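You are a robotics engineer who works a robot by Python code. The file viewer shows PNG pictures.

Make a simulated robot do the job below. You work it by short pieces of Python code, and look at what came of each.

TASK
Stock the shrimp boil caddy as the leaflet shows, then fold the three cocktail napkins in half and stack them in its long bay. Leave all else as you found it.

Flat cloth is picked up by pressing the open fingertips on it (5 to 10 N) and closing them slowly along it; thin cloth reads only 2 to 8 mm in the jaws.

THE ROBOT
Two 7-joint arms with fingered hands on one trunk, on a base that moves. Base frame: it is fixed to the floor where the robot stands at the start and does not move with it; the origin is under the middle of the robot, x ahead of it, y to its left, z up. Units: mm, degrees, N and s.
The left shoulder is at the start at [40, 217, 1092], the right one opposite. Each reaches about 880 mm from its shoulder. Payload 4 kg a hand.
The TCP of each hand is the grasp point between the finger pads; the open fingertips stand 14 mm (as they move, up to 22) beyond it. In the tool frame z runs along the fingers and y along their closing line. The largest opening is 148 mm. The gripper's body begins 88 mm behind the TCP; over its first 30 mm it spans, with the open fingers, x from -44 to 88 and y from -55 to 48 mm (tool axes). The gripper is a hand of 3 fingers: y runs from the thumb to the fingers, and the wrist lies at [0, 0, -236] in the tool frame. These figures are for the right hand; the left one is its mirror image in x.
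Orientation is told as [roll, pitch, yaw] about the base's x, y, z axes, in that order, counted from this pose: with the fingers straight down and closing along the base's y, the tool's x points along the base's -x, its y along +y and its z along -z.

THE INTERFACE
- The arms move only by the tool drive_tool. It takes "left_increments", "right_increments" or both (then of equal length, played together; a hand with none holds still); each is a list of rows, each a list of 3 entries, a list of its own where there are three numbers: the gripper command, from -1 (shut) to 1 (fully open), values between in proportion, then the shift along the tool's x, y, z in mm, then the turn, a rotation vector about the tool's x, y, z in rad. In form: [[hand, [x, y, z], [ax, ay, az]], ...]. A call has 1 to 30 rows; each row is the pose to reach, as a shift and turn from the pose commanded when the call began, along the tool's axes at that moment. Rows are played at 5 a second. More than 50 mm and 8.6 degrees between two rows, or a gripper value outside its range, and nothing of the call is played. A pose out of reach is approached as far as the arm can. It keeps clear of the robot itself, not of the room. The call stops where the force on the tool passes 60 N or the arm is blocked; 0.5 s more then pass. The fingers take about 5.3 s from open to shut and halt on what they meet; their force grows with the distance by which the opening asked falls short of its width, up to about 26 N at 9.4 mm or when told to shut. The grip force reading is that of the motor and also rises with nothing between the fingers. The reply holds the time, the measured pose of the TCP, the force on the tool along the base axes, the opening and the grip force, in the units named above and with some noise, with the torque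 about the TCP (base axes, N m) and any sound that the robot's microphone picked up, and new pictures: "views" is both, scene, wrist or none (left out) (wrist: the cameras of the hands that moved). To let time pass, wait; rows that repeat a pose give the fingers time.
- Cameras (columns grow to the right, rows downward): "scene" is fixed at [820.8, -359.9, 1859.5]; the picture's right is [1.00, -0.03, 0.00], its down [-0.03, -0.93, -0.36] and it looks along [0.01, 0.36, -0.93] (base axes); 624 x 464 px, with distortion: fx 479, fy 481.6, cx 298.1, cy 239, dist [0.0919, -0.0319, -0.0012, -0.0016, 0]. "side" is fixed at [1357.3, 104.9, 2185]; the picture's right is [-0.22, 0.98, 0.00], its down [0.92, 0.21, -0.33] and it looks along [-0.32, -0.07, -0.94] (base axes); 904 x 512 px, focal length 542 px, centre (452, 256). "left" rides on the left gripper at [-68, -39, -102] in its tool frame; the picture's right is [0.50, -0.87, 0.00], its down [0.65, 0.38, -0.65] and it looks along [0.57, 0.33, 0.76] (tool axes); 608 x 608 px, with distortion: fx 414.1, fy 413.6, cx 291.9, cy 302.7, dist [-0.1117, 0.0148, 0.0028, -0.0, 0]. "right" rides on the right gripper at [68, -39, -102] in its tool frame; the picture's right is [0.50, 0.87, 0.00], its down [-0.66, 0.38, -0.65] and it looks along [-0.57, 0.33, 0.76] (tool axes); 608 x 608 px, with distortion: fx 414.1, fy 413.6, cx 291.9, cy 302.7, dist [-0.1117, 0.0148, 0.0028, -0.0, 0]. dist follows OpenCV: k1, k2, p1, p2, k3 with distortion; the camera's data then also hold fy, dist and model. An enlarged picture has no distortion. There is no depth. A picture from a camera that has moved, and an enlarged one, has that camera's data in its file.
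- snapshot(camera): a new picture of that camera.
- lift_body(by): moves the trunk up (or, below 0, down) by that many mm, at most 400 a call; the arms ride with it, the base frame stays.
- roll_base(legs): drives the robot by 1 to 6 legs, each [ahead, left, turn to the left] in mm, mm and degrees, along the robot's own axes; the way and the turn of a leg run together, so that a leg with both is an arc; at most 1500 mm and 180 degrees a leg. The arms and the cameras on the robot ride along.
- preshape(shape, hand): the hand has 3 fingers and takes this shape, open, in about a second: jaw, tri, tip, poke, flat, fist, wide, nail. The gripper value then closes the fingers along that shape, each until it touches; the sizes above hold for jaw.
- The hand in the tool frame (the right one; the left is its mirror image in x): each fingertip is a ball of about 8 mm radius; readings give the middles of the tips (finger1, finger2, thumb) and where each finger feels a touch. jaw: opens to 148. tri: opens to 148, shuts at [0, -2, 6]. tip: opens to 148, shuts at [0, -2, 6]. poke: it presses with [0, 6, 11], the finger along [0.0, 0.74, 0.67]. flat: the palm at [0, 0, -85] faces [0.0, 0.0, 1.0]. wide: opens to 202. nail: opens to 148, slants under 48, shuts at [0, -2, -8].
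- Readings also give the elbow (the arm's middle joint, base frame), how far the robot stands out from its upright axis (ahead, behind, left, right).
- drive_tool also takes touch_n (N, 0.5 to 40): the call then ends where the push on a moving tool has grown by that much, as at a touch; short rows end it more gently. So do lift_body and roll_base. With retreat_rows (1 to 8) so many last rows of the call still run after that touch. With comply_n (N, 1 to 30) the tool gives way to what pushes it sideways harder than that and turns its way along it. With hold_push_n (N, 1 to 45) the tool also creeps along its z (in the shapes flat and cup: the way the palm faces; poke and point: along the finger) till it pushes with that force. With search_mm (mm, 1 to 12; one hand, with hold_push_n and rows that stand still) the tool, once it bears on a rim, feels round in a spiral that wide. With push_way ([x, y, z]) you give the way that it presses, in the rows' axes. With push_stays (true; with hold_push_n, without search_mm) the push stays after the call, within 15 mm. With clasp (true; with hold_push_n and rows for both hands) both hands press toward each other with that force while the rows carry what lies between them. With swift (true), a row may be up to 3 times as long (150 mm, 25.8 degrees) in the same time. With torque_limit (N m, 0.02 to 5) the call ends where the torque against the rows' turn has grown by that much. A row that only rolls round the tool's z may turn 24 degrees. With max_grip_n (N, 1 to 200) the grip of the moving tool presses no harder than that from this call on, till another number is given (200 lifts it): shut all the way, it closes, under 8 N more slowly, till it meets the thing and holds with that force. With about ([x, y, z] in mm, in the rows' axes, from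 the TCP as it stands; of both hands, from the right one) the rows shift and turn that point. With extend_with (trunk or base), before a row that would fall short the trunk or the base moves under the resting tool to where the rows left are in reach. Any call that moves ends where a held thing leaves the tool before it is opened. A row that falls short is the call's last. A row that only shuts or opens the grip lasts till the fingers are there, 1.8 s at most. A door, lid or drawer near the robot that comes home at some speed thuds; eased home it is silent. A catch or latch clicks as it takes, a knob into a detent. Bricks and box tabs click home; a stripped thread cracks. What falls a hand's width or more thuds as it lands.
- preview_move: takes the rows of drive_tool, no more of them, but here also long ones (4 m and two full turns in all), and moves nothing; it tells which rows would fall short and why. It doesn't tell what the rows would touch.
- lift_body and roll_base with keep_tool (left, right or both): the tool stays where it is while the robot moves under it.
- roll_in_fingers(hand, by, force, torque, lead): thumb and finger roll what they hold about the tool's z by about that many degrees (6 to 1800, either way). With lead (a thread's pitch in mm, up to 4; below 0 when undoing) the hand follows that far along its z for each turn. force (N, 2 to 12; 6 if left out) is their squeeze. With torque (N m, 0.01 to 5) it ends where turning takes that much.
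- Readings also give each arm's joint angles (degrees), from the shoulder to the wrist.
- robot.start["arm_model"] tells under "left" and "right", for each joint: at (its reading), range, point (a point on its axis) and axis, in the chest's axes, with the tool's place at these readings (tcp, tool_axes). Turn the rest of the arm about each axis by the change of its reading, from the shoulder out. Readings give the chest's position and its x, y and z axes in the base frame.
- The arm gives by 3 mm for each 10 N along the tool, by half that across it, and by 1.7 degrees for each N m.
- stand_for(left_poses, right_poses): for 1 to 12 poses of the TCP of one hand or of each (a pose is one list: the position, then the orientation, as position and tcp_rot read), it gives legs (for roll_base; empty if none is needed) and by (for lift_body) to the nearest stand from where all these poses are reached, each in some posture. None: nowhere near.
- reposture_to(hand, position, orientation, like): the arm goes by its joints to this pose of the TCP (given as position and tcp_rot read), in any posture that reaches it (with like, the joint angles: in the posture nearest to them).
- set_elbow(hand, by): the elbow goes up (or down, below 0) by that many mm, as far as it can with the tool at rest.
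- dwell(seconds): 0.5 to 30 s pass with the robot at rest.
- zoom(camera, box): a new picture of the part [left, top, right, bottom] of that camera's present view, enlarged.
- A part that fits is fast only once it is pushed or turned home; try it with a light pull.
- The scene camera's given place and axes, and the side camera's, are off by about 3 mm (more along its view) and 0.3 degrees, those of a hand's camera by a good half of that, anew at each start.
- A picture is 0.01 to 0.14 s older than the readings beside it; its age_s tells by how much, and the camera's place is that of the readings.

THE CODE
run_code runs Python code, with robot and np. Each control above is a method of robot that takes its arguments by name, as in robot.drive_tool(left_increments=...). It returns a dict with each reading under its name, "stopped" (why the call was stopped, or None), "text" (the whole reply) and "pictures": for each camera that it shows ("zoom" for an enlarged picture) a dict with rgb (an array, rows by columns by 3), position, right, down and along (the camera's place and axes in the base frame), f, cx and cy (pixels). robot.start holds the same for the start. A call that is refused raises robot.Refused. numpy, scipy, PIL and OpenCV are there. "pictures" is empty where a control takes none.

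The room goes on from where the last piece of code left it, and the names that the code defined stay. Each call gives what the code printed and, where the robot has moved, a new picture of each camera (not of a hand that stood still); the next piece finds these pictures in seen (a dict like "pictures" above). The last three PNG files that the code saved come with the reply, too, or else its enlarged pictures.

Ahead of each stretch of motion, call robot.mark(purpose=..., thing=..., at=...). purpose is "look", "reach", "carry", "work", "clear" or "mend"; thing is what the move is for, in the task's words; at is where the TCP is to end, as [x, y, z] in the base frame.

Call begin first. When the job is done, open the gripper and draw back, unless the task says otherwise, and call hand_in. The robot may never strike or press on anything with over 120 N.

Request:
begin()

```text
The code runs in /workdir/runs/start0.
clock: 0.0
left_position: [542.7, 265.0, 985.5]
left_tcp_rot: [0.0, 0.0, 0.1]
left_force: [0.0, 0.0, 0.0]
left_wrist_torque: [0.0, 0.0, 0.0]
left_grip_width: 147.9
left_gripper_force: 0.1
left_shape: jaw
left_fingertips: [[-70.8, 41.0, 7.2], [71.0, 41.1, 5.6], [0.4, -81.6, 6.0]]
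left_joint angles: [104.2, 41.4, -88.7, 85.3, -125.1, 126.6, -89.7]
left_elbow: [325.0, 436.0, 1164.0]
right_position: [363.7, -119.4, 960.6]
right_tcp_rot: [0.0, 0.0, -0.1]
right_force: [0.0, 0.0, 0.0]
right_wrist_torque: [0.0, 0.0, 0.0]
right_grip_width: 147.9
right_gripper_force: 0.0
right_shape: jaw
right_fingertips: [[71.2, 40.8, 6.1], [-70.9, 40.9, 5.6], [-0.2, -82.1, 5.9]]
right_joint angles: [97.7, 33.4, -76.4, 127.0, -117.7, 124.6, 142.2]
right_elbow: [357.0, -393.0, 1142.0]
trunk travel left (down, up): [-261.0, 244.0]
robot x, y, heading: [3.1, -0.8, -0.1]
stands out: [640.0, 280.0, 500.0, 460.0]
chest position: [5.1, 0.5, 1090.7]
chest axes: [[1.0, 0.0, -0.0046], [0.0, 1.0, -0.0004], [0.0046, 0.0004, 1.0]]
at 0 s; pictures: scene, right, left, side
```

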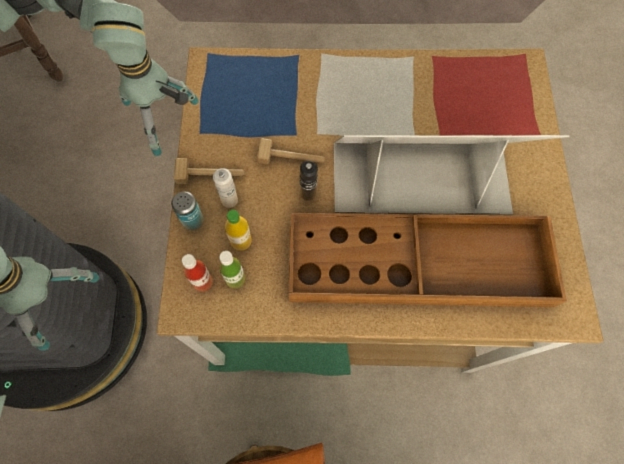

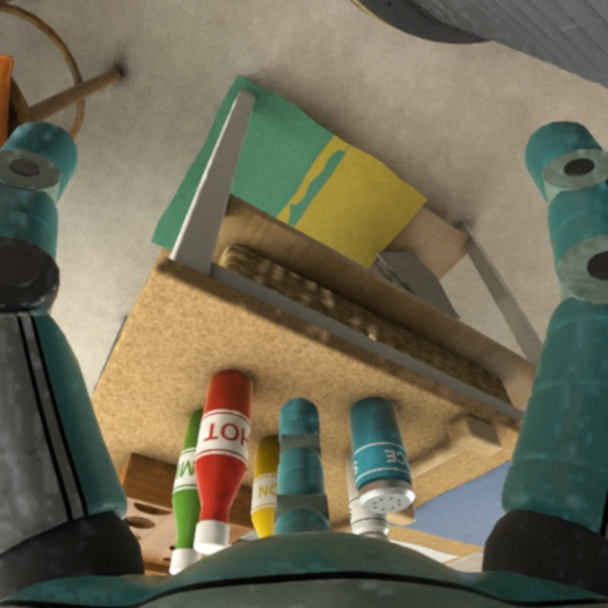

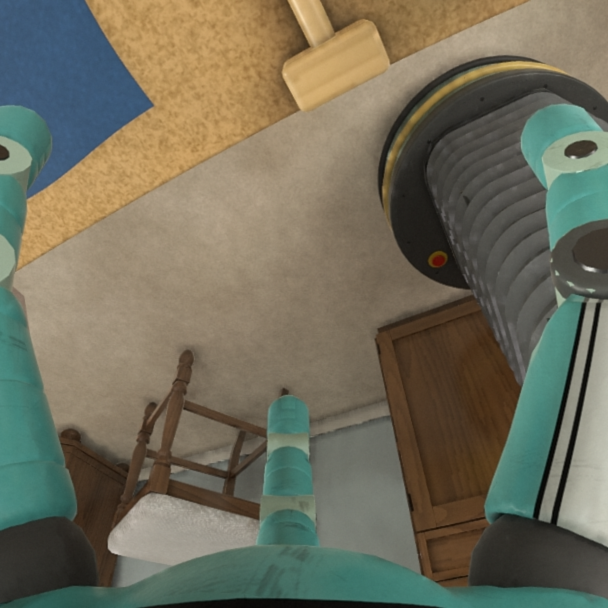

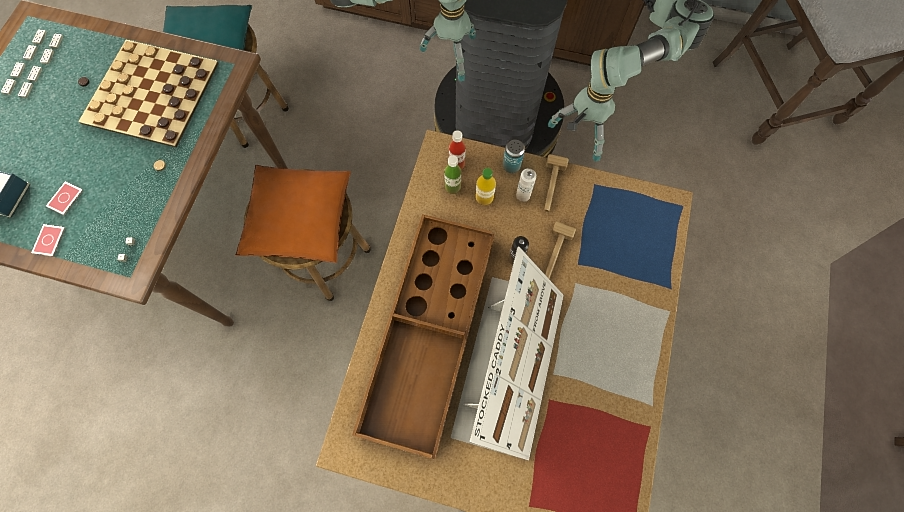

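```python
from PIL import Image
import cv2
print(robot.start.keys())
for k,v in robot.start['pictures'].items():
    print(k,{a:(b if a!='rgb' else b.shape) for a,b in v.items()})
z=robot.zoom(camera='side',box=[440,230,600,470])
p=z['pictures']['zoom']; print({a:(b if a!='rgb' else b.shape) for a,b in p.items()})
Image.fromarray(p['rgb']).rotate(-90,expand=True).save('a.png')
z=robot.zoom(camera='side',box=[410,120,610,280])
Image.fromarray(z['pictures']['zoom']['rgb']).save('b.png')
z=robot.zoom(camera='scene',box=[160,120,360,310])
Image.fromarray(z['pictures']['zoom']['rgb']).save('c.png')
print(robot.start['arm_model'])
```

```text
dict_keys(['stopped', 'text', 'clock', 'left_position', 'left_tcp_rot', 'left_force', 'left_wrist_torque', 'left_grip_width', 'left_gripper_force', 'left_shape', 'left_fingertips', 'left_joint angles', 'left_elbow', 'right_position', 'right_tcp_rot', 'right_force', 'right_wrist_torque', 'right_grip_width', 'right_gripper_force', 'right_shape', 'right_fingertips', 'right_joint angles', 'right_elbow', 'trunk travel left (down, up)', 'robot x, y, heading', 'stands out', 'chest position', 'chest axes', 'pictures', 'arm_model'])
scene {'position': array([ 820.8, -359.9, 1859.5]), 'right': array([ 0.9995, -0.032 ,  0.    ]), 'down': array([-0.0299, -0.932 , -0.3613]), 'along': array([ 0.0116,  0.3611, -0.9324]), 'f': 479.0, 'cx': 298.1, 'cy': 239.0, 'fy': 481.6, 'dist': array([ 0.0919, -0.0319, -0.0012, -0.0016,  0.    ]), 'model': 'radial', 'age_s': 0.075, 'rgb': (464, 624, 3)}
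right {'position': array([ 296.8, -158.9, 1063.2]), 'right': array([-4.994e-01,  8.664e-01, -5.000e-04]), 'down': array([0.6557, 0.3783, 0.6533]), 'along': array([ 0.5663,  0.326 , -0.7571]), 'f': 414.1, 'cx': 291.9, 'cy': 302.7, 'fy': 413.6, 'dist': array([-0.1117,  0.0148,  0.0028, -0.    ,  0.    ]), 'model': 'radial', 'age_s': 0.046, 'rgb': (608, 608, 3)}
left {'position': array([ 610.2,  226. , 1087.1]), 'right': array([-0.4984, -0.867 ,  0.0016]), 'down': array([-0.6556,  0.3781,  0.6536]), 'along': array([-0.5673,  0.3246, -0.7568]), 'f': 414.1, 'cx': 291.9, 'cy': 302.7, 'fy': 413.6, 'dist': array([-0.1117,  0.0148,  0.0028, -0.    ,  0.    ]), 'model': 'radial', 'age_s': 0.031, 'rgb': (608, 608, 3)}
side {'position': array([1357.3,  104.9, 2185. ]), 'right': array([-0.2219,  0.9751,  0.    ]), 'down': array([ 0.92  ,  0.2093, -0.3315]), 'along': array([-0.3232, -0.0735, -0.9435]), 'f': 542.4, 'cx': 452.0, 'cy': 256.0, 'age_s': 0.07, 'rgb': (512, 904, 3)}
{'position': array([1357.3,  104.9, 2185. ]), 'right': array([-0.2219,  0.9751,  0.    ]), 'down': array([ 0.92  ,  0.2093, -0.3315]), 'along': array([-0.3232, -0.0735, -0.9435]), 'f': 1157.1, 'cx': 306.9, 'cy': 55.5, 'age_s': 0.07, 'rgb': (512, 904, 3)}
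{'left': {'at': [104.18, 41.41, -88.65, 85.34, -125.08, 126.55, -89.7], 'range': [[-66.0, 170.0], [-23.0, 147.0], [-147.0, 147.0], [2.0, 144.0], [-164.0, 164.0], [-164.0, 164.0], [-172.0, 172.0]], 'point': [[34.9, 145.9, 1.1], [34.9, 216.1, 1.1], [114.5, 288.6, 21.6], [319.3, 435.1, 75.2], [400.9, 395.1, 98.3], [531.5, 264.1, 136.5], [532.0, 264.1, 81.5]], 'axis': [[0.0, -1.0, -0.0004], [-0.2495, -0.0004, 0.9684], [-0.7262, -0.6614, -0.1874], [0.2645, -0.0172, -0.9642], [-0.6914, 0.6936, -0.2021], [-0.0011, 0.8658, 0.5004], [-0.0084, -0.0003, 1.0]], 'slides': [False, False, False, False, False, False, False], 'tcp': [533.5, 264.1, -99.2], 'tool_axes': [[-1.0, -0.0017, -0.0084], [-0.0017, 1.0, 0.0002], [0.0084, 0.0003, -1.0]]}, 'right': {'at': [97.75, 33.44, -76.44, 127.03, -117.72, 124.56, 142.22], 'range': [[-66.0, 170.0], [-23.0, 147.0], [-147.0, 147.0], [2.0, 144.0], [-164.0, 164.0], [-164.0, 164.0], [-172.0, 172.0]], 'point': [[34.9, -146.9, 0.9], [34.9, -217.0, 0.9], [125.5, -277.4, 13.6], [351.7, -394.0, 52.5], [371.6, -305.5, 76.5], [352.7, -120.5, 109.6], [353.2, -120.4, 54.6]], 'axis': [[0.0, -1.0, -0.0004], [0.1394, 0.0004, -0.9902], [0.8263, -0.5512, 0.116], [-0.2635, -0.1961, 0.9445], [-0.1002, 0.9794, 0.1754], [-0.6795, 0.5317, -0.5055], [0.0087, 0.0011, -1.0]], 'slides': [False, False, False, False, False, False, False], 'tcp': [354.8, -120.2, -126.1], 'tool_axes': [[-1.0, 0.0011, -0.0087], [0.001, 1.0, 0.0011], [0.0087, 0.0011, -1.0]]}}
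at 0 s; pictures: a.png, b.png, c.png
```

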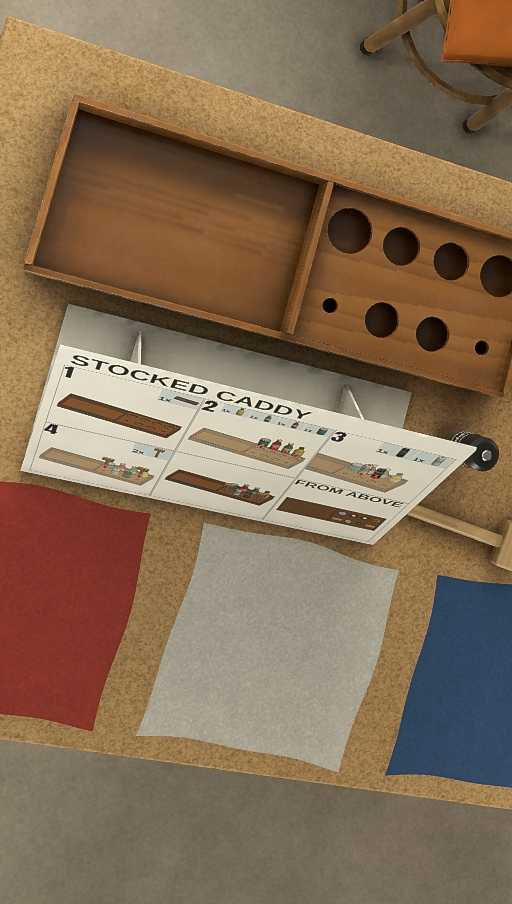

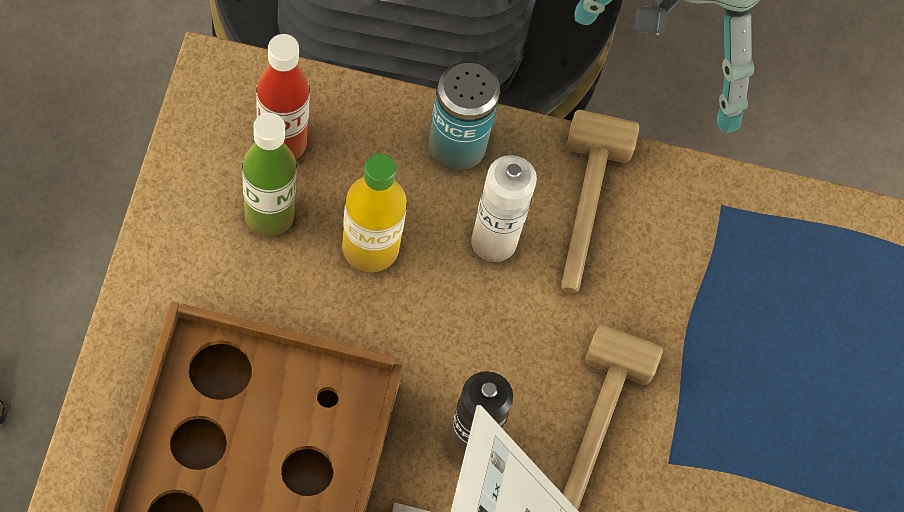

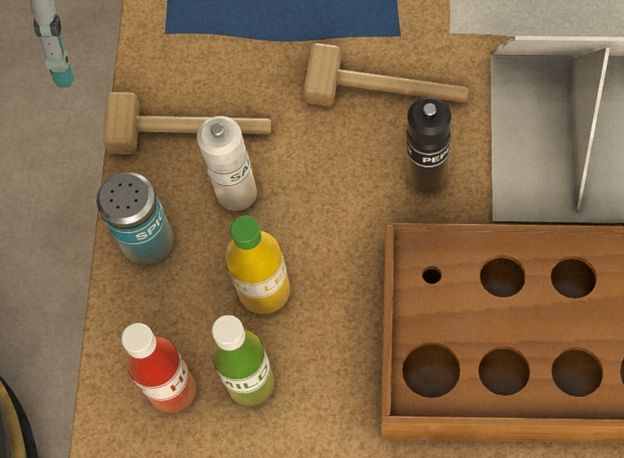

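```python
Z={}
def cam(p): return p
def ray(p,u,v):
    if 'dist' in p and p.get('dist') is not None:
        K=np.array([[p['f'],0,p['cx']],[0,p.get('fy',p['f']),p['cy']],[0,0,1.]])
        x,y=cv2.undistortPoints(np.array([[[u,v]]],float),K,np.array(p['dist'],float))[0,0]
    else:
        x=(u-p['cx'])/p['f']; y=(v-p['cy'])/p['f']
    d=np.array(p['along'])+x*np.array(p['right'])+y*np.array(p['down'])
    return np.array(p['position'],float), d/np.linalg.norm(d)
def proj(p,P):
    P=np.atleast_2d(np.array(P,float))-np.array(p['position'])
    c=np.stack([P@p['right'],P@p['down'],P@p['along']],1)
    if 'dist' in p and p.get('dist') is not None:
        K=np.array([[p['f'],0,p['cx']],[0,p.get('fy',p['f']),p['cy']],[0,0,1.]])
        return cv2.projectPoints(c,np.zeros(3),np.zeros(3),K,np.array(p['dist'],float))[0][:,0]
    return np.stack([p['cx']+p['f']*c[:,0]/c[:,2],p['cy']+p['f']*c[:,1]/c[:,2]],1)
def onz(p,u,v,z):
    o,d=ray(p,u,v); return o+d*(z-o[2])/d[2]
def tri(*obs):
    A=np.zeros((3,3));b=np.zeros(3);R=[]
    for p,u,v in obs:
        o,d=ray(p,u,v); M=np.eye(3)-np.outer(d,d); A+=M;b+=M@o;R.append((o,M))
    X=np.linalg.solve(A,b)
    return X,[round(float(np.linalg.norm(M@(X-o))),1) for o,M in R]
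np.set_printoptions(precision=1,suppress=True)
S=robot.start['pictures']
sc,sd=S['scene'],S['side']
print('table corners')
print(tri((sc,189,48),(sd,693,193)),tri((sc,159,335),(sd,427,130)),tri((sc,602,343),(sd,317,464)))
print('leaflet top',tri((sc,344,136),(sd,519,246)),tri((sc,568,137),(sd,472,442)))
zs=[]
for b in [[440,240,590,325],[440,300,590,385],[440,380,590,465]]:
    zs.append(robot.zoom(camera='side',box=b)['pictures']['zoom'])
for i,p in enumerate(zs): Image.fromarray(p['rgb']).save(f'l{i}.png')
```

```text
table corners
(array([553. , 615.3, 804.7]), [1.9, 1.9]) (array([ 523.6, -162.4,  808.4]), [3.4, 3.4]) (array([1469.4, -203.7,  801.9]), [4.4, 4.4])
leaflet top (array([ 923.2,  154.3, 1072.2]), [2.7, 2.7]) (array([1342.9,  138.3, 1065.7]), [3.7, 3.7])
at 0 s; pictures: l0.png, l1.png, l2.png
```

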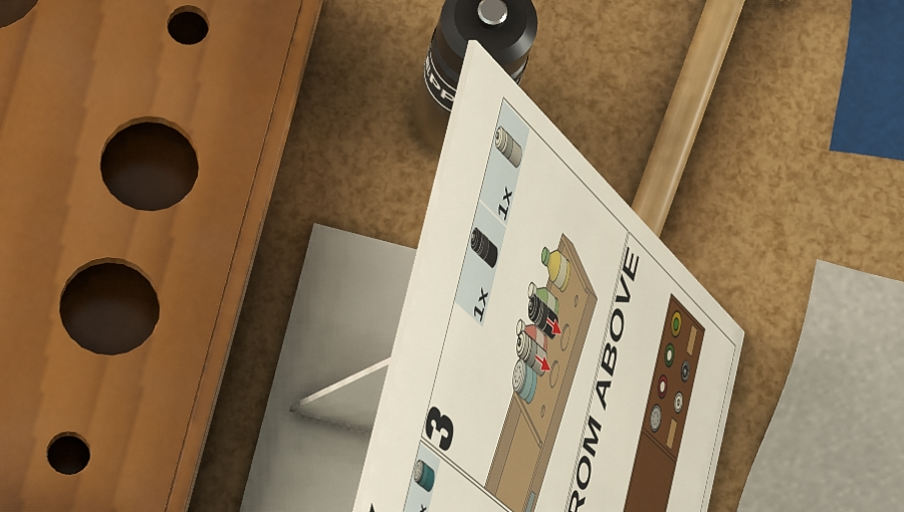

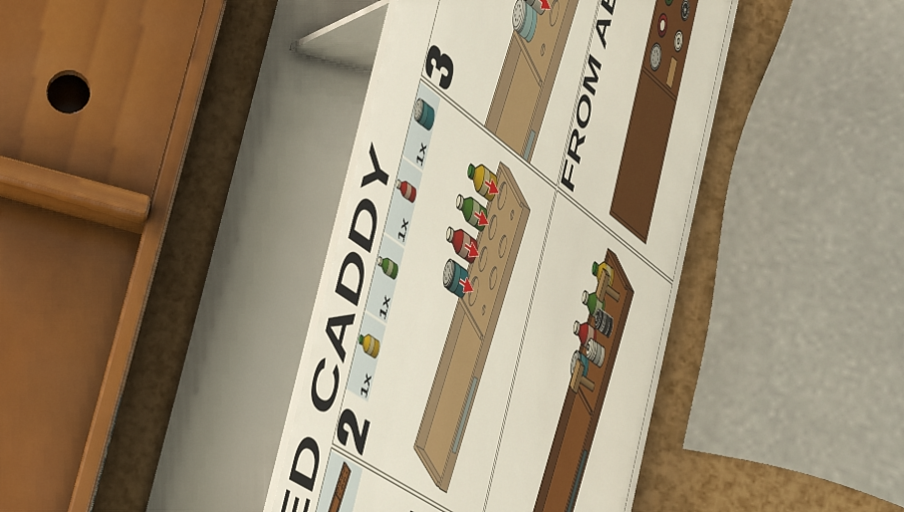

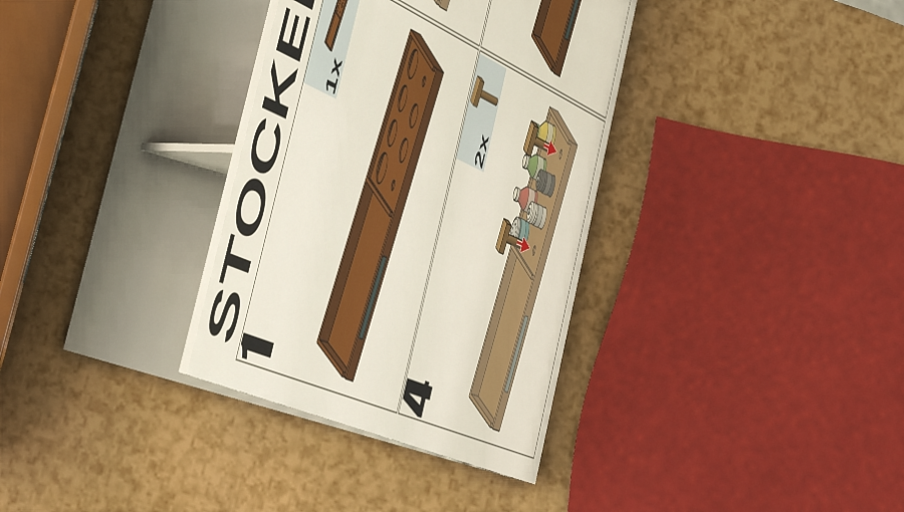

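```python
def z2full(pz,pf,u,v):
    return ((u-pz['cx'])/pz['f']*pf['f']+pf['cx'], (v-pz['cy'])/pz['f']*pf['f']+pf['cy'])
cs=[z2full(zs[2],sd,180,372),z2full(zs[0],sd,472,42),z2full(zs[0],sd,744,332),z2full(zs[2],sd,535,483)]
W,H=2100,1500
Hm=cv2.getPerspectiveTransform(np.float32(cs),np.float32([[0,0],[W,0],[W,H],[0,H]]))
out=np.zeros((H,W,3),np.uint8)
for pz in zs:
    s=sd['f']/pz['f']
    A=np.array([[s,0,sd['cx']-pz['cx']*s],[0,s,sd['cy']-pz['cy']*s],[0,0,1]])
    w=cv2.warpPerspective(pz['rgb'],Hm@A,(W,H),flags=cv2.INTER_CUBIC)
    m=cv2.warpPerspective(np.ones(pz['rgb'].shape[:2],np.uint8),Hm@A,(W,H),flags=cv2.INTER_NEAREST)
    m=cv2.erode(m,np.ones((7,7),np.uint8))
    out[m>0]=w[m>0]
Image.fromarray(out).resize((1400,1000)).save('leaf.png')
Image.fromarray(out[750:,700:]).save('leaf2.png')
Image.fromarray(out[100:850,700:]).save('leaf3.png')
```

```text
at 0 s; pictures: leaf.png, leaf2.png, leaf3.png
```

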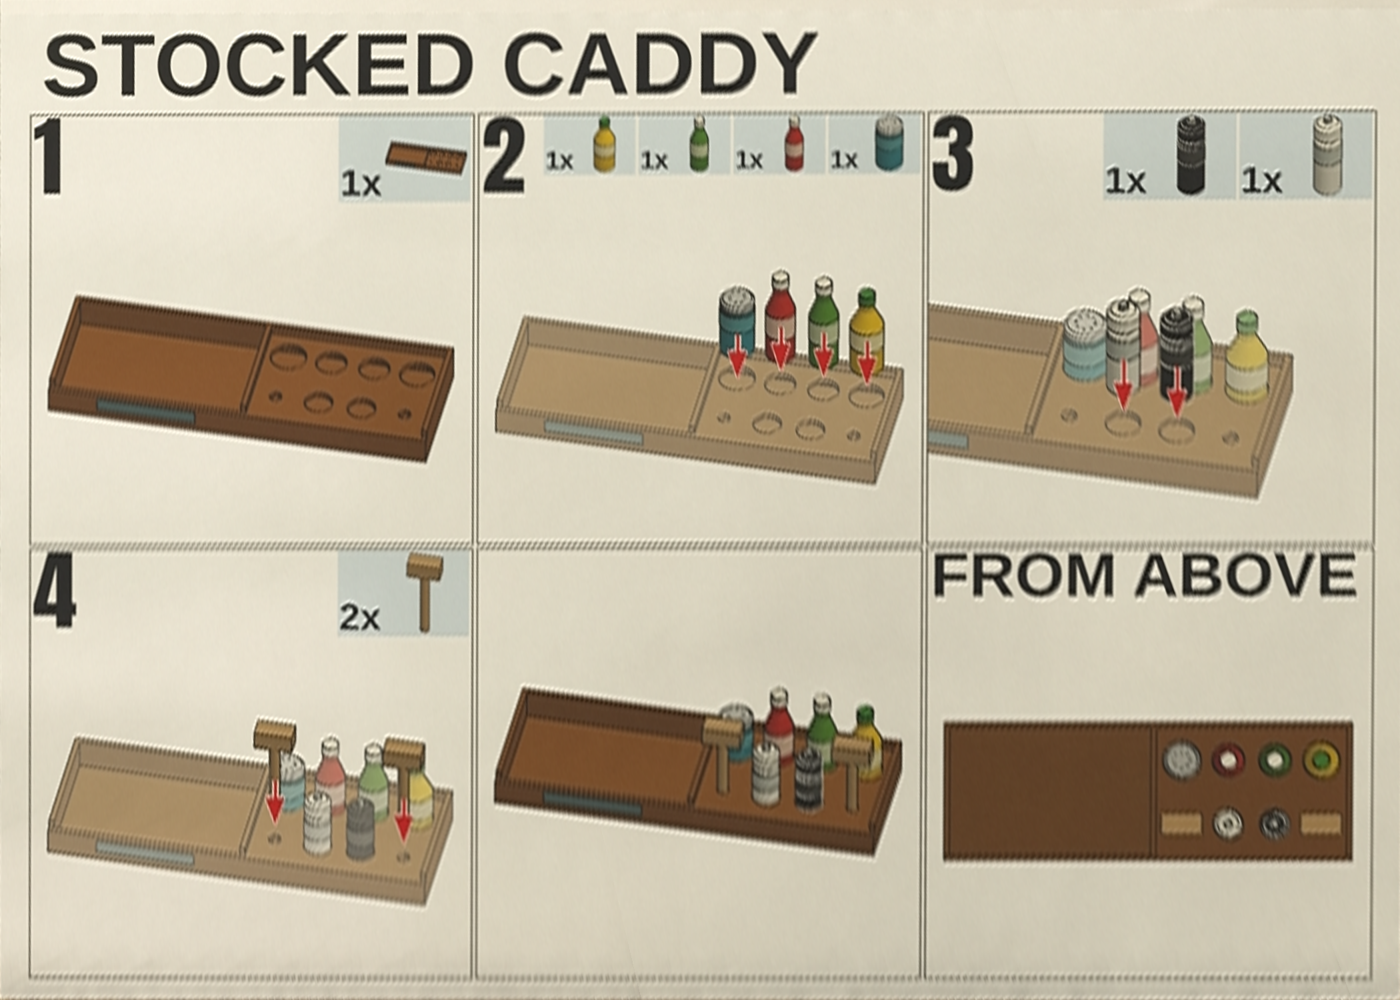

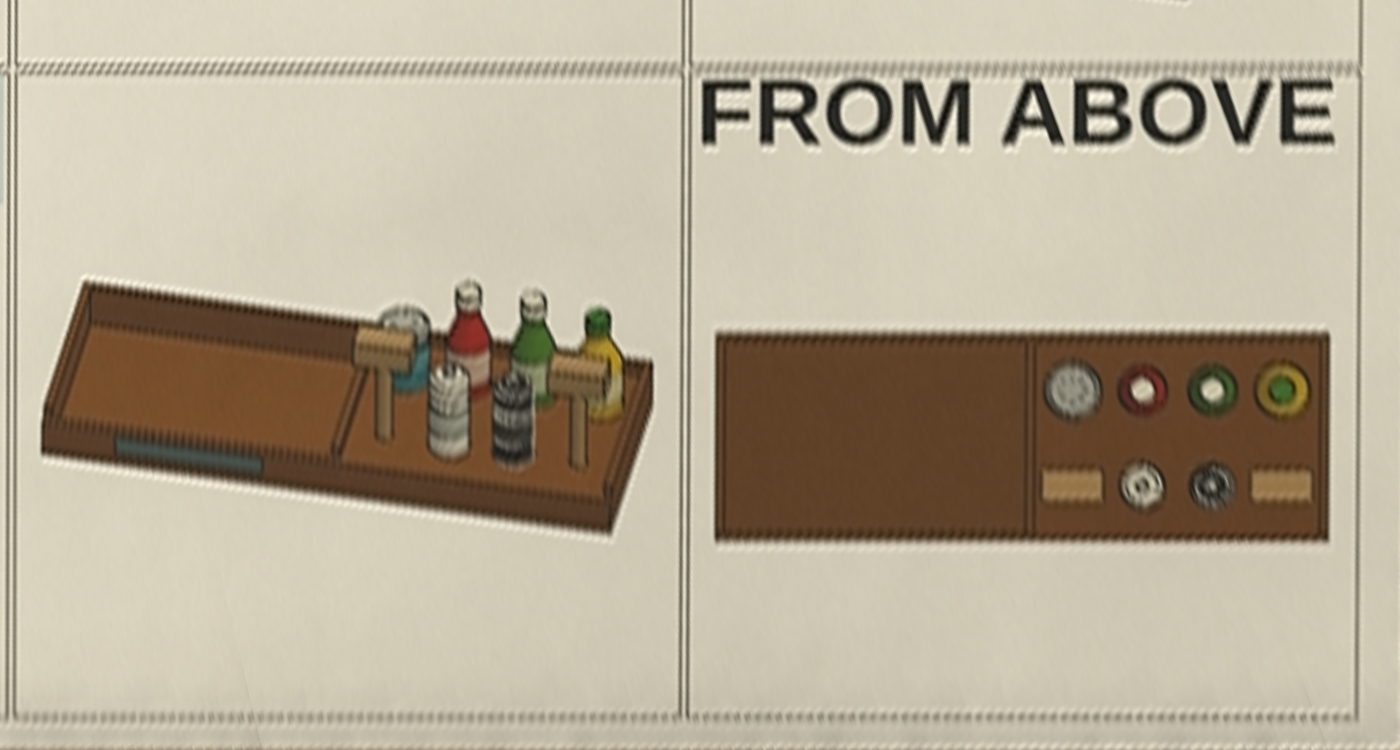

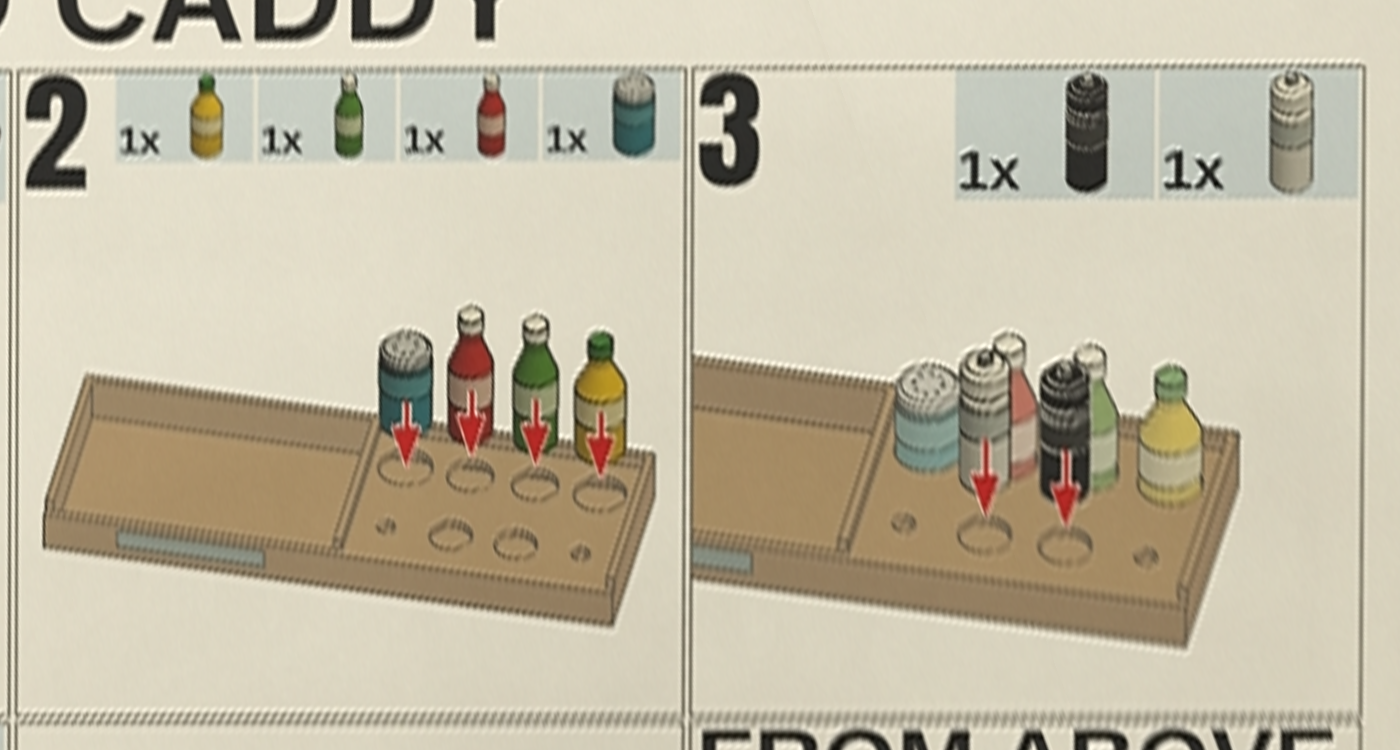

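```python
def ortho(p,x0,x1,y0,y1,z,s,grid=100):
    xs=np.arange(x0,x1,s); ys=np.arange(y1,y0,-s)
    X,Y=np.meshgrid(xs,ys)
    P=np.stack([X.ravel(),Y.ravel(),np.full(X.size,z)],1)
    uv=proj(p,P).astype(np.float32).reshape(X.shape+(2,))
    im=cv2.remap(p['rgb'],uv[...,0],uv[...,1],cv2.INTER_CUBIC)
    im=np.ascontiguousarray(im)
    if grid:
        for x in np.arange(np.ceil(x0/grid)*grid,x1,grid):
            u=int(round((x-x0)/s)); ov=im.copy(); cv2.line(ov,(u,0),(u,im.shape[0]),(0,255,255),1); im=cv2.addWeighted(ov,.35,im,.65,0); cv2.putText(im,str(int(x)),(u+2,12),0,0.4,(255,255,0),1)
        for y in np.arange(np.ceil(y0/grid)*grid,y1,grid):
            v=int(round((y1-y)/s)); ov=im.copy(); cv2.line(ov,(0,v),(im.shape[1],v),(0,255,255),1); im=cv2.addWeighted(ov,.35,im,.65,0); cv2.putText(im,str(int(y)),(2,v-2),0,0.4,(255,255,0),1)
    return im
def save(im,n): Image.fromarray(im).save(n)
save(ortho(sd,-900,1900,-2200,2200,0,4,200),'a.png')
save(ortho(sc,-600,2400,-800,1700,0,3,200),'b.png')
save(ortho(sd,400,1600,-300,700,805,1.2,100),'c.png')
print('rug corner',tri((sc,180,21),(sd,829,262)))
```

```text
rug corner (array([ 315.6, 1459.6,   63.9]), [4.7, 4.7])
at 0 s; pictures: a.png, b.png, c.png
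```

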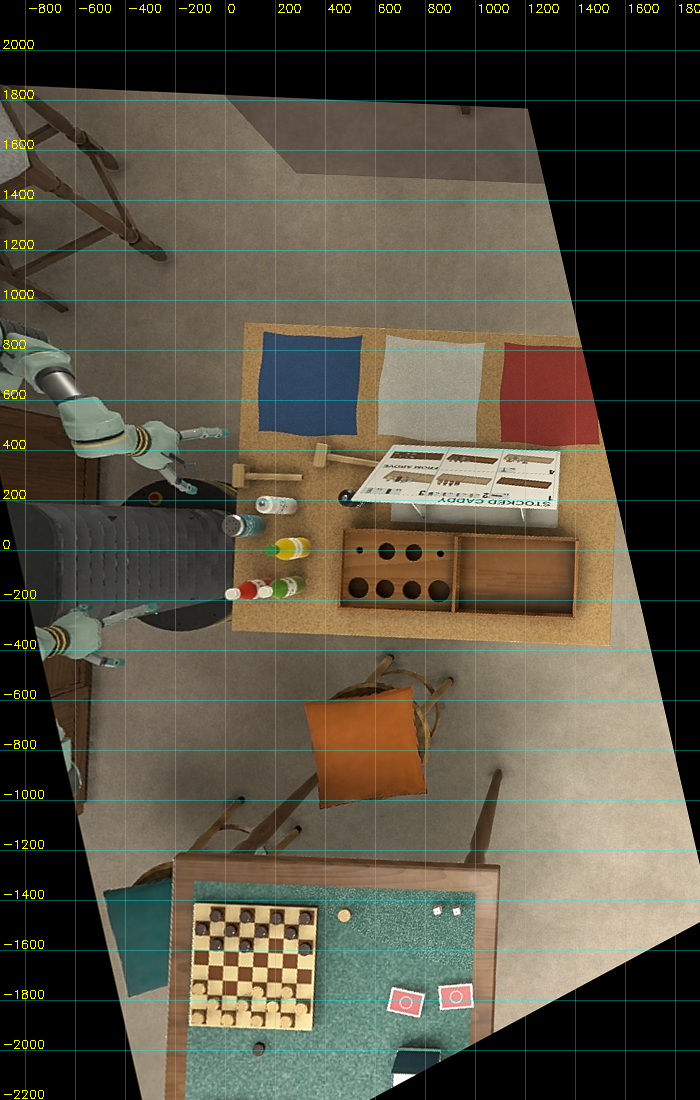

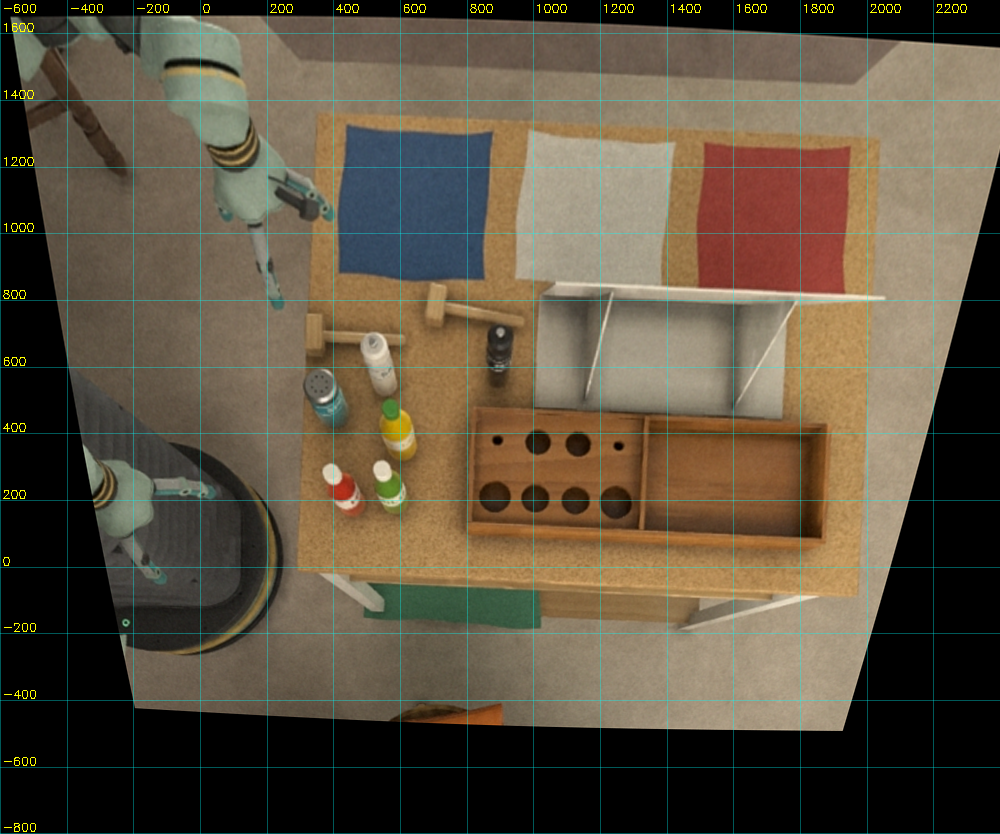

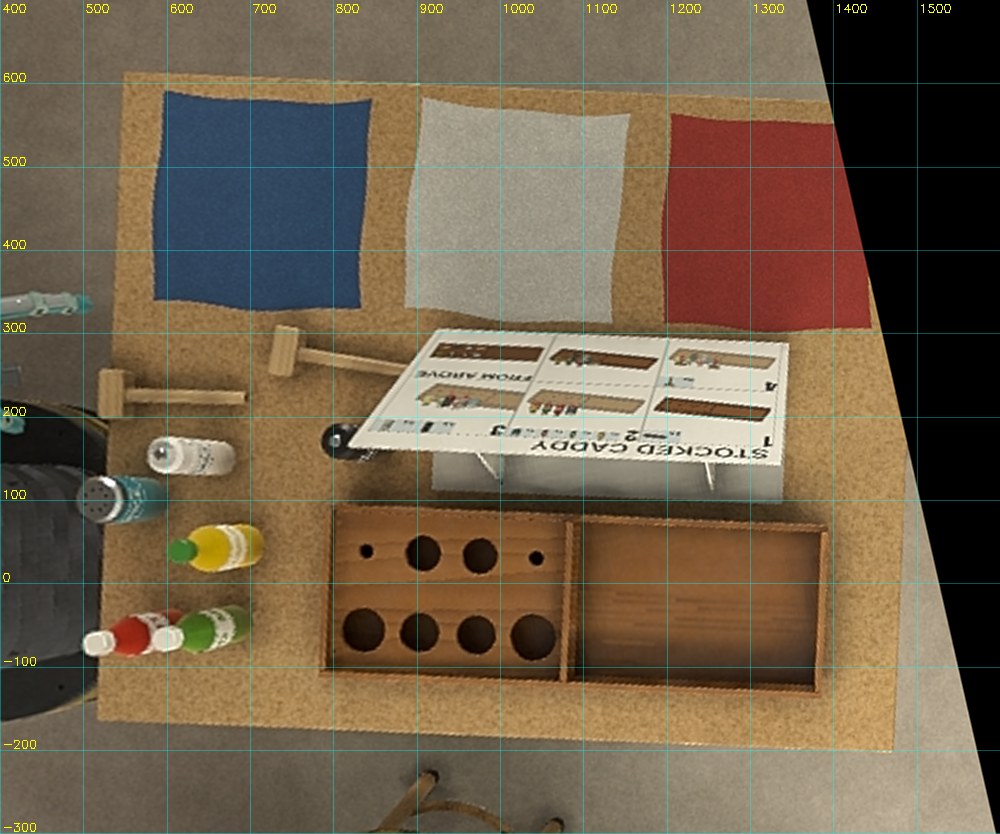

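```python
def zoom(c,b): return robot.zoom(camera=c,box=b)['pictures']['zoom']
Z['sd_holes']=zoom('side',[340,210,560,335])
Z['sc_holes']=zoom('scene',[283,203,427,310])
Z['sc_bay']=zoom('scene',[405,195,575,320])
save(Z['sd_holes']['rgb'],'a.png');save(Z['sc_holes']['rgb'],'b.png');save(Z['sc_bay']['rgb'],'c.png')
```

```text
at 0 s; pictures: a.png, b.png, c.png
```

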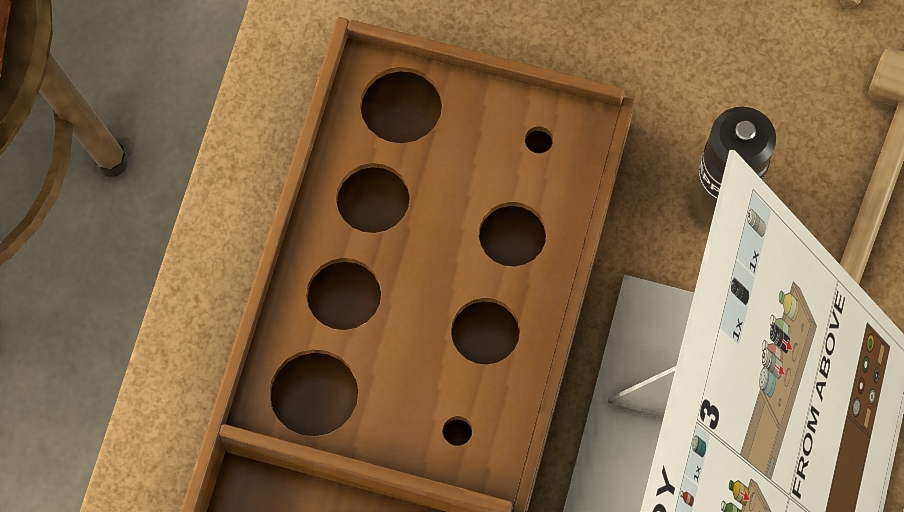

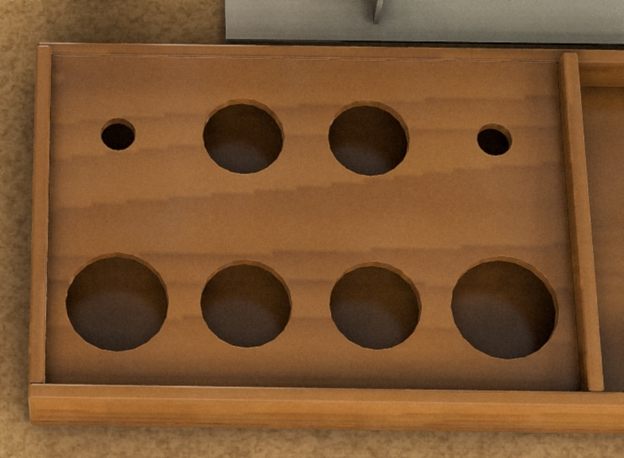

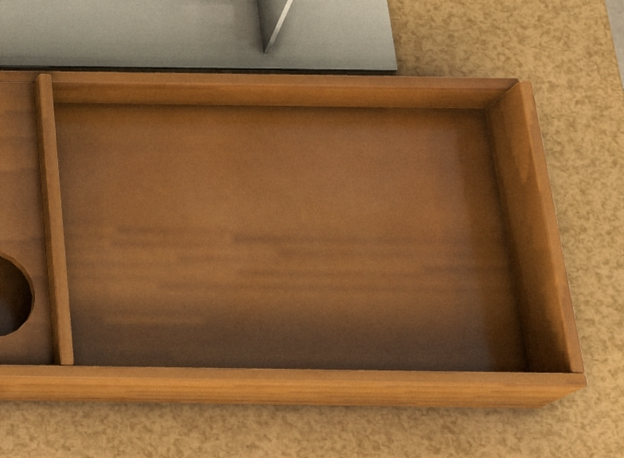

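```python
print({a:b for a,b in Z['sc_holes'].items() if a!='rgb'})
A,B=Z['sd_holes'],Z['sc_holes']
holes={'lemon':((401.5,104.5),(117,302),80,102),'mild':((373,198),(246,304),72,91),'hot':((344,293.5),(375,306),74,91),'spice':((314.5,392),(504,307.5),87,105),
'm1':((538.5,139.5),(118,134),27,34),'pepper':((512.5,233.5),(243.5,136),67,81),'salt':((485.5,330.5),(369,138),68,81),'m2':((457.5,430.5),(494,139.5),29,35)}
for k,(a,b,da,db) in holes.items():
    X,e=tri((A,*a),(B,*b))
    print(k,X,e,round(da*((X-A['position'])@A['along'])/A['f'],1),round(db*((X-B['position'])@B['along'])/B['f'],1))
print('caddy corner -x-y top',tri((A,338,17),(B,29,395)))
print('divider top -y',tri((A,222,429),(B,595,390)))
Z['sd_b']=zoom('side',[425,125,575,210])
Z['sc_b']=zoom('scene',[160,185,300,295])
Z['sc_m']=zoom('scene',[170,125,335,215])
save(Z['sd_b']['rgb'],'a.png');save(cv2.resize(Z['sc_b']['rgb'],None,fx=2,fy=2,interpolation=cv2.INTER_CUBIC),'b.png');save(cv2.resize(Z['sc_m']['rgb'],None,fx=2,fy=2,interpolation=cv2.INTER_CUBIC),'c.png')
```

```text
{'position': array([ 820.8, -359.9, 1859.5]), 'right': array([ 1., -0.,  0.]), 'down': array([-0. , -0.9, -0.4]), 'along': array([ 0. ,  0.4, -0.9]), 'f': 2065.9, 'cx': 67.9, 'cy': 154.2, 'age_s': 0.075}
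lemon [854.5 -49.8 851.8] [1.8, 1.8] 51.6 51.9
mild [920.2 -52.8 851.1] [1.7, 1.7] 45.7 46.4
hot [985.7 -55.8 850.9] [1.8, 1.8] 46.3 46.3
spice [1051.3  -58.5  850.8] [1.9, 1.9] 53.6 53.5
m1 [858.8  41.6 853. ] [1.6, 1.6] 17.3 17.8
pepper [924.4  38.7 852.7] [1.9, 1.9] 42.3 42.5
salt [990.1  35.8 852.3] [2.0, 2.0] 42.3 42.5
m2 [1055.7   32.9  852. ] [2.0, 2.0] 17.8 18.4
caddy corner -x-y top (array([ 809.3, -101.4,  866.6]), [0.8, 0.8])
divider top -y (array([1088.9, -106.2,  863.2]), [1.9, 1.9])
at 0 s; pictures: a.png, b.png, c.png
```

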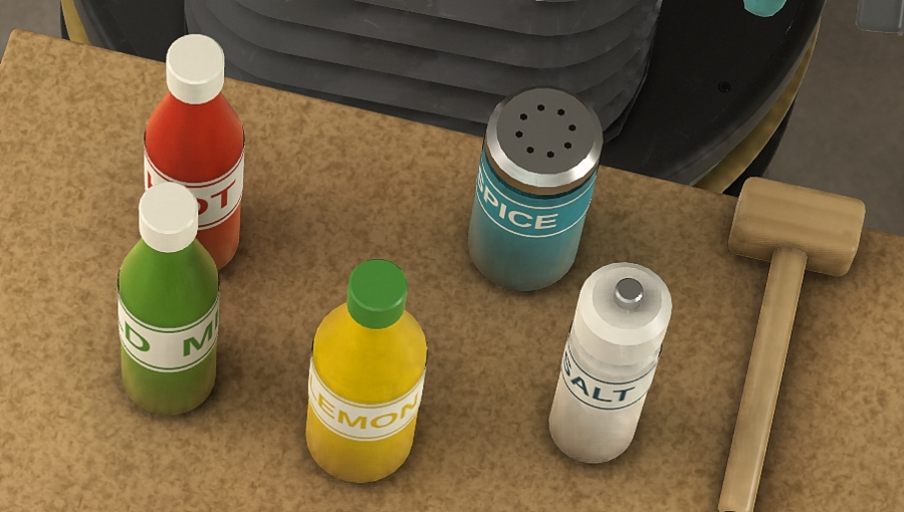

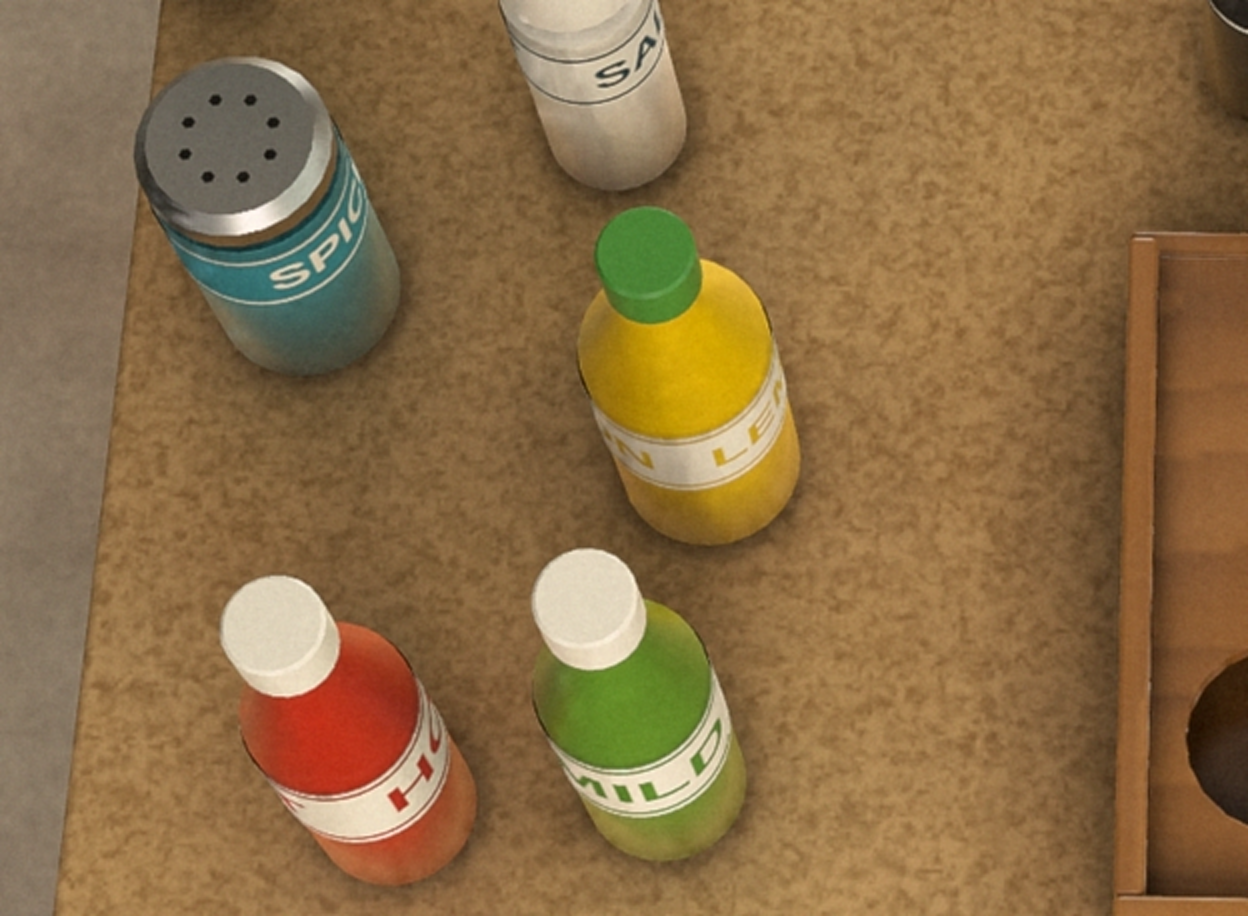

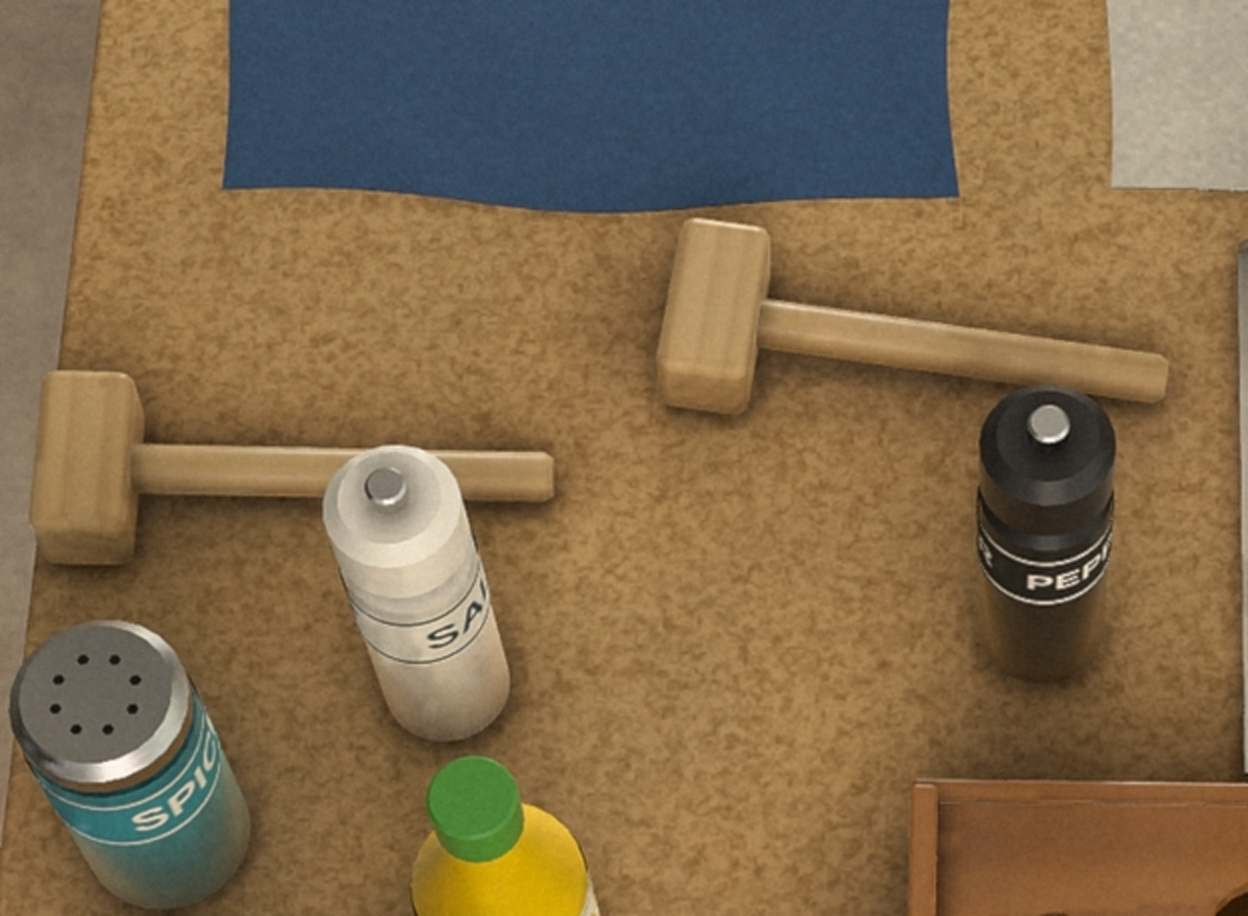

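```python
A,B,C=Z['sd_b'],Z['sc_b'],Z['sc_m']
h=lambda u,v:((u+.5)/2-.5,(v+.5)/2-.5)
def size(p,X,px): return round(px*((X-p['position'])@p['along'])/p['f'],1)
items={'hot':((195,61),B,h(277,623),57,(99,)),'mild':((168.5,209),B,h(585,597),58,(99,)),'lemon':((377.5,286.5),B,h(646,251),58,(117,)),'spice':((545.5,131),B,h(229,138),118,(118,)),'salt':((629,290),C,h(385,483),29,(94,))}
for k,(a,pb,b,w,(w2,)) in items.items():
    X,e=tri((A,*a),(pb,*b)); print(k,X,e,size(A,X,w),size(A,X-[0,0,60],w2))
print('pepper',tri((Z['sd_holes'],745.5,129.5),(C,*h(1049,423))))
print('table corner',tri((A,13,30),(sc,159,335)))
Z['sd_m']=zoom('side',[500,145,680,297])
Z['sc_leg']=zoom('scene',[60,220,360,420])
save(Z['sd_m']['rgb'],'a.png');save(cv2.resize(Z['sc_leg']['rgb'],None,fx=2,fy=2,interpolation=cv2.INTER_CUBIC),'b.png')
Z['r0']=zoom('right',[130,50,560,480]); save(cv2.resize(Z['r0']['rgb'],None,fx=1.5,fy=1.5,interpolation=cv2.INTER_CUBIC),'c.png')
```

```text
hot [615.9 -50.4 967.9] [1.0, 1.0] 24.4 44.1
mild [687.6 -45.8 966.7] [1.0, 1.0] 24.4 43.4
lemon [699.1  47.  957.4] [1.2, 1.2] 24.4 51.3
spice [584.2 102.  914.7] [1.4, 1.4] 52.3 54.4
salt [670.7 150.9 945.4] [1.3, 1.3] 12.3 41.6
pepper (array([859.8, 165.1, 944.7]), [1.7, 1.7])
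table corner (array([ 523.4, -162.2,  808.1]), [3.5, 3.5])
at 0 s; pictures: a.png, b.png, c.png
```

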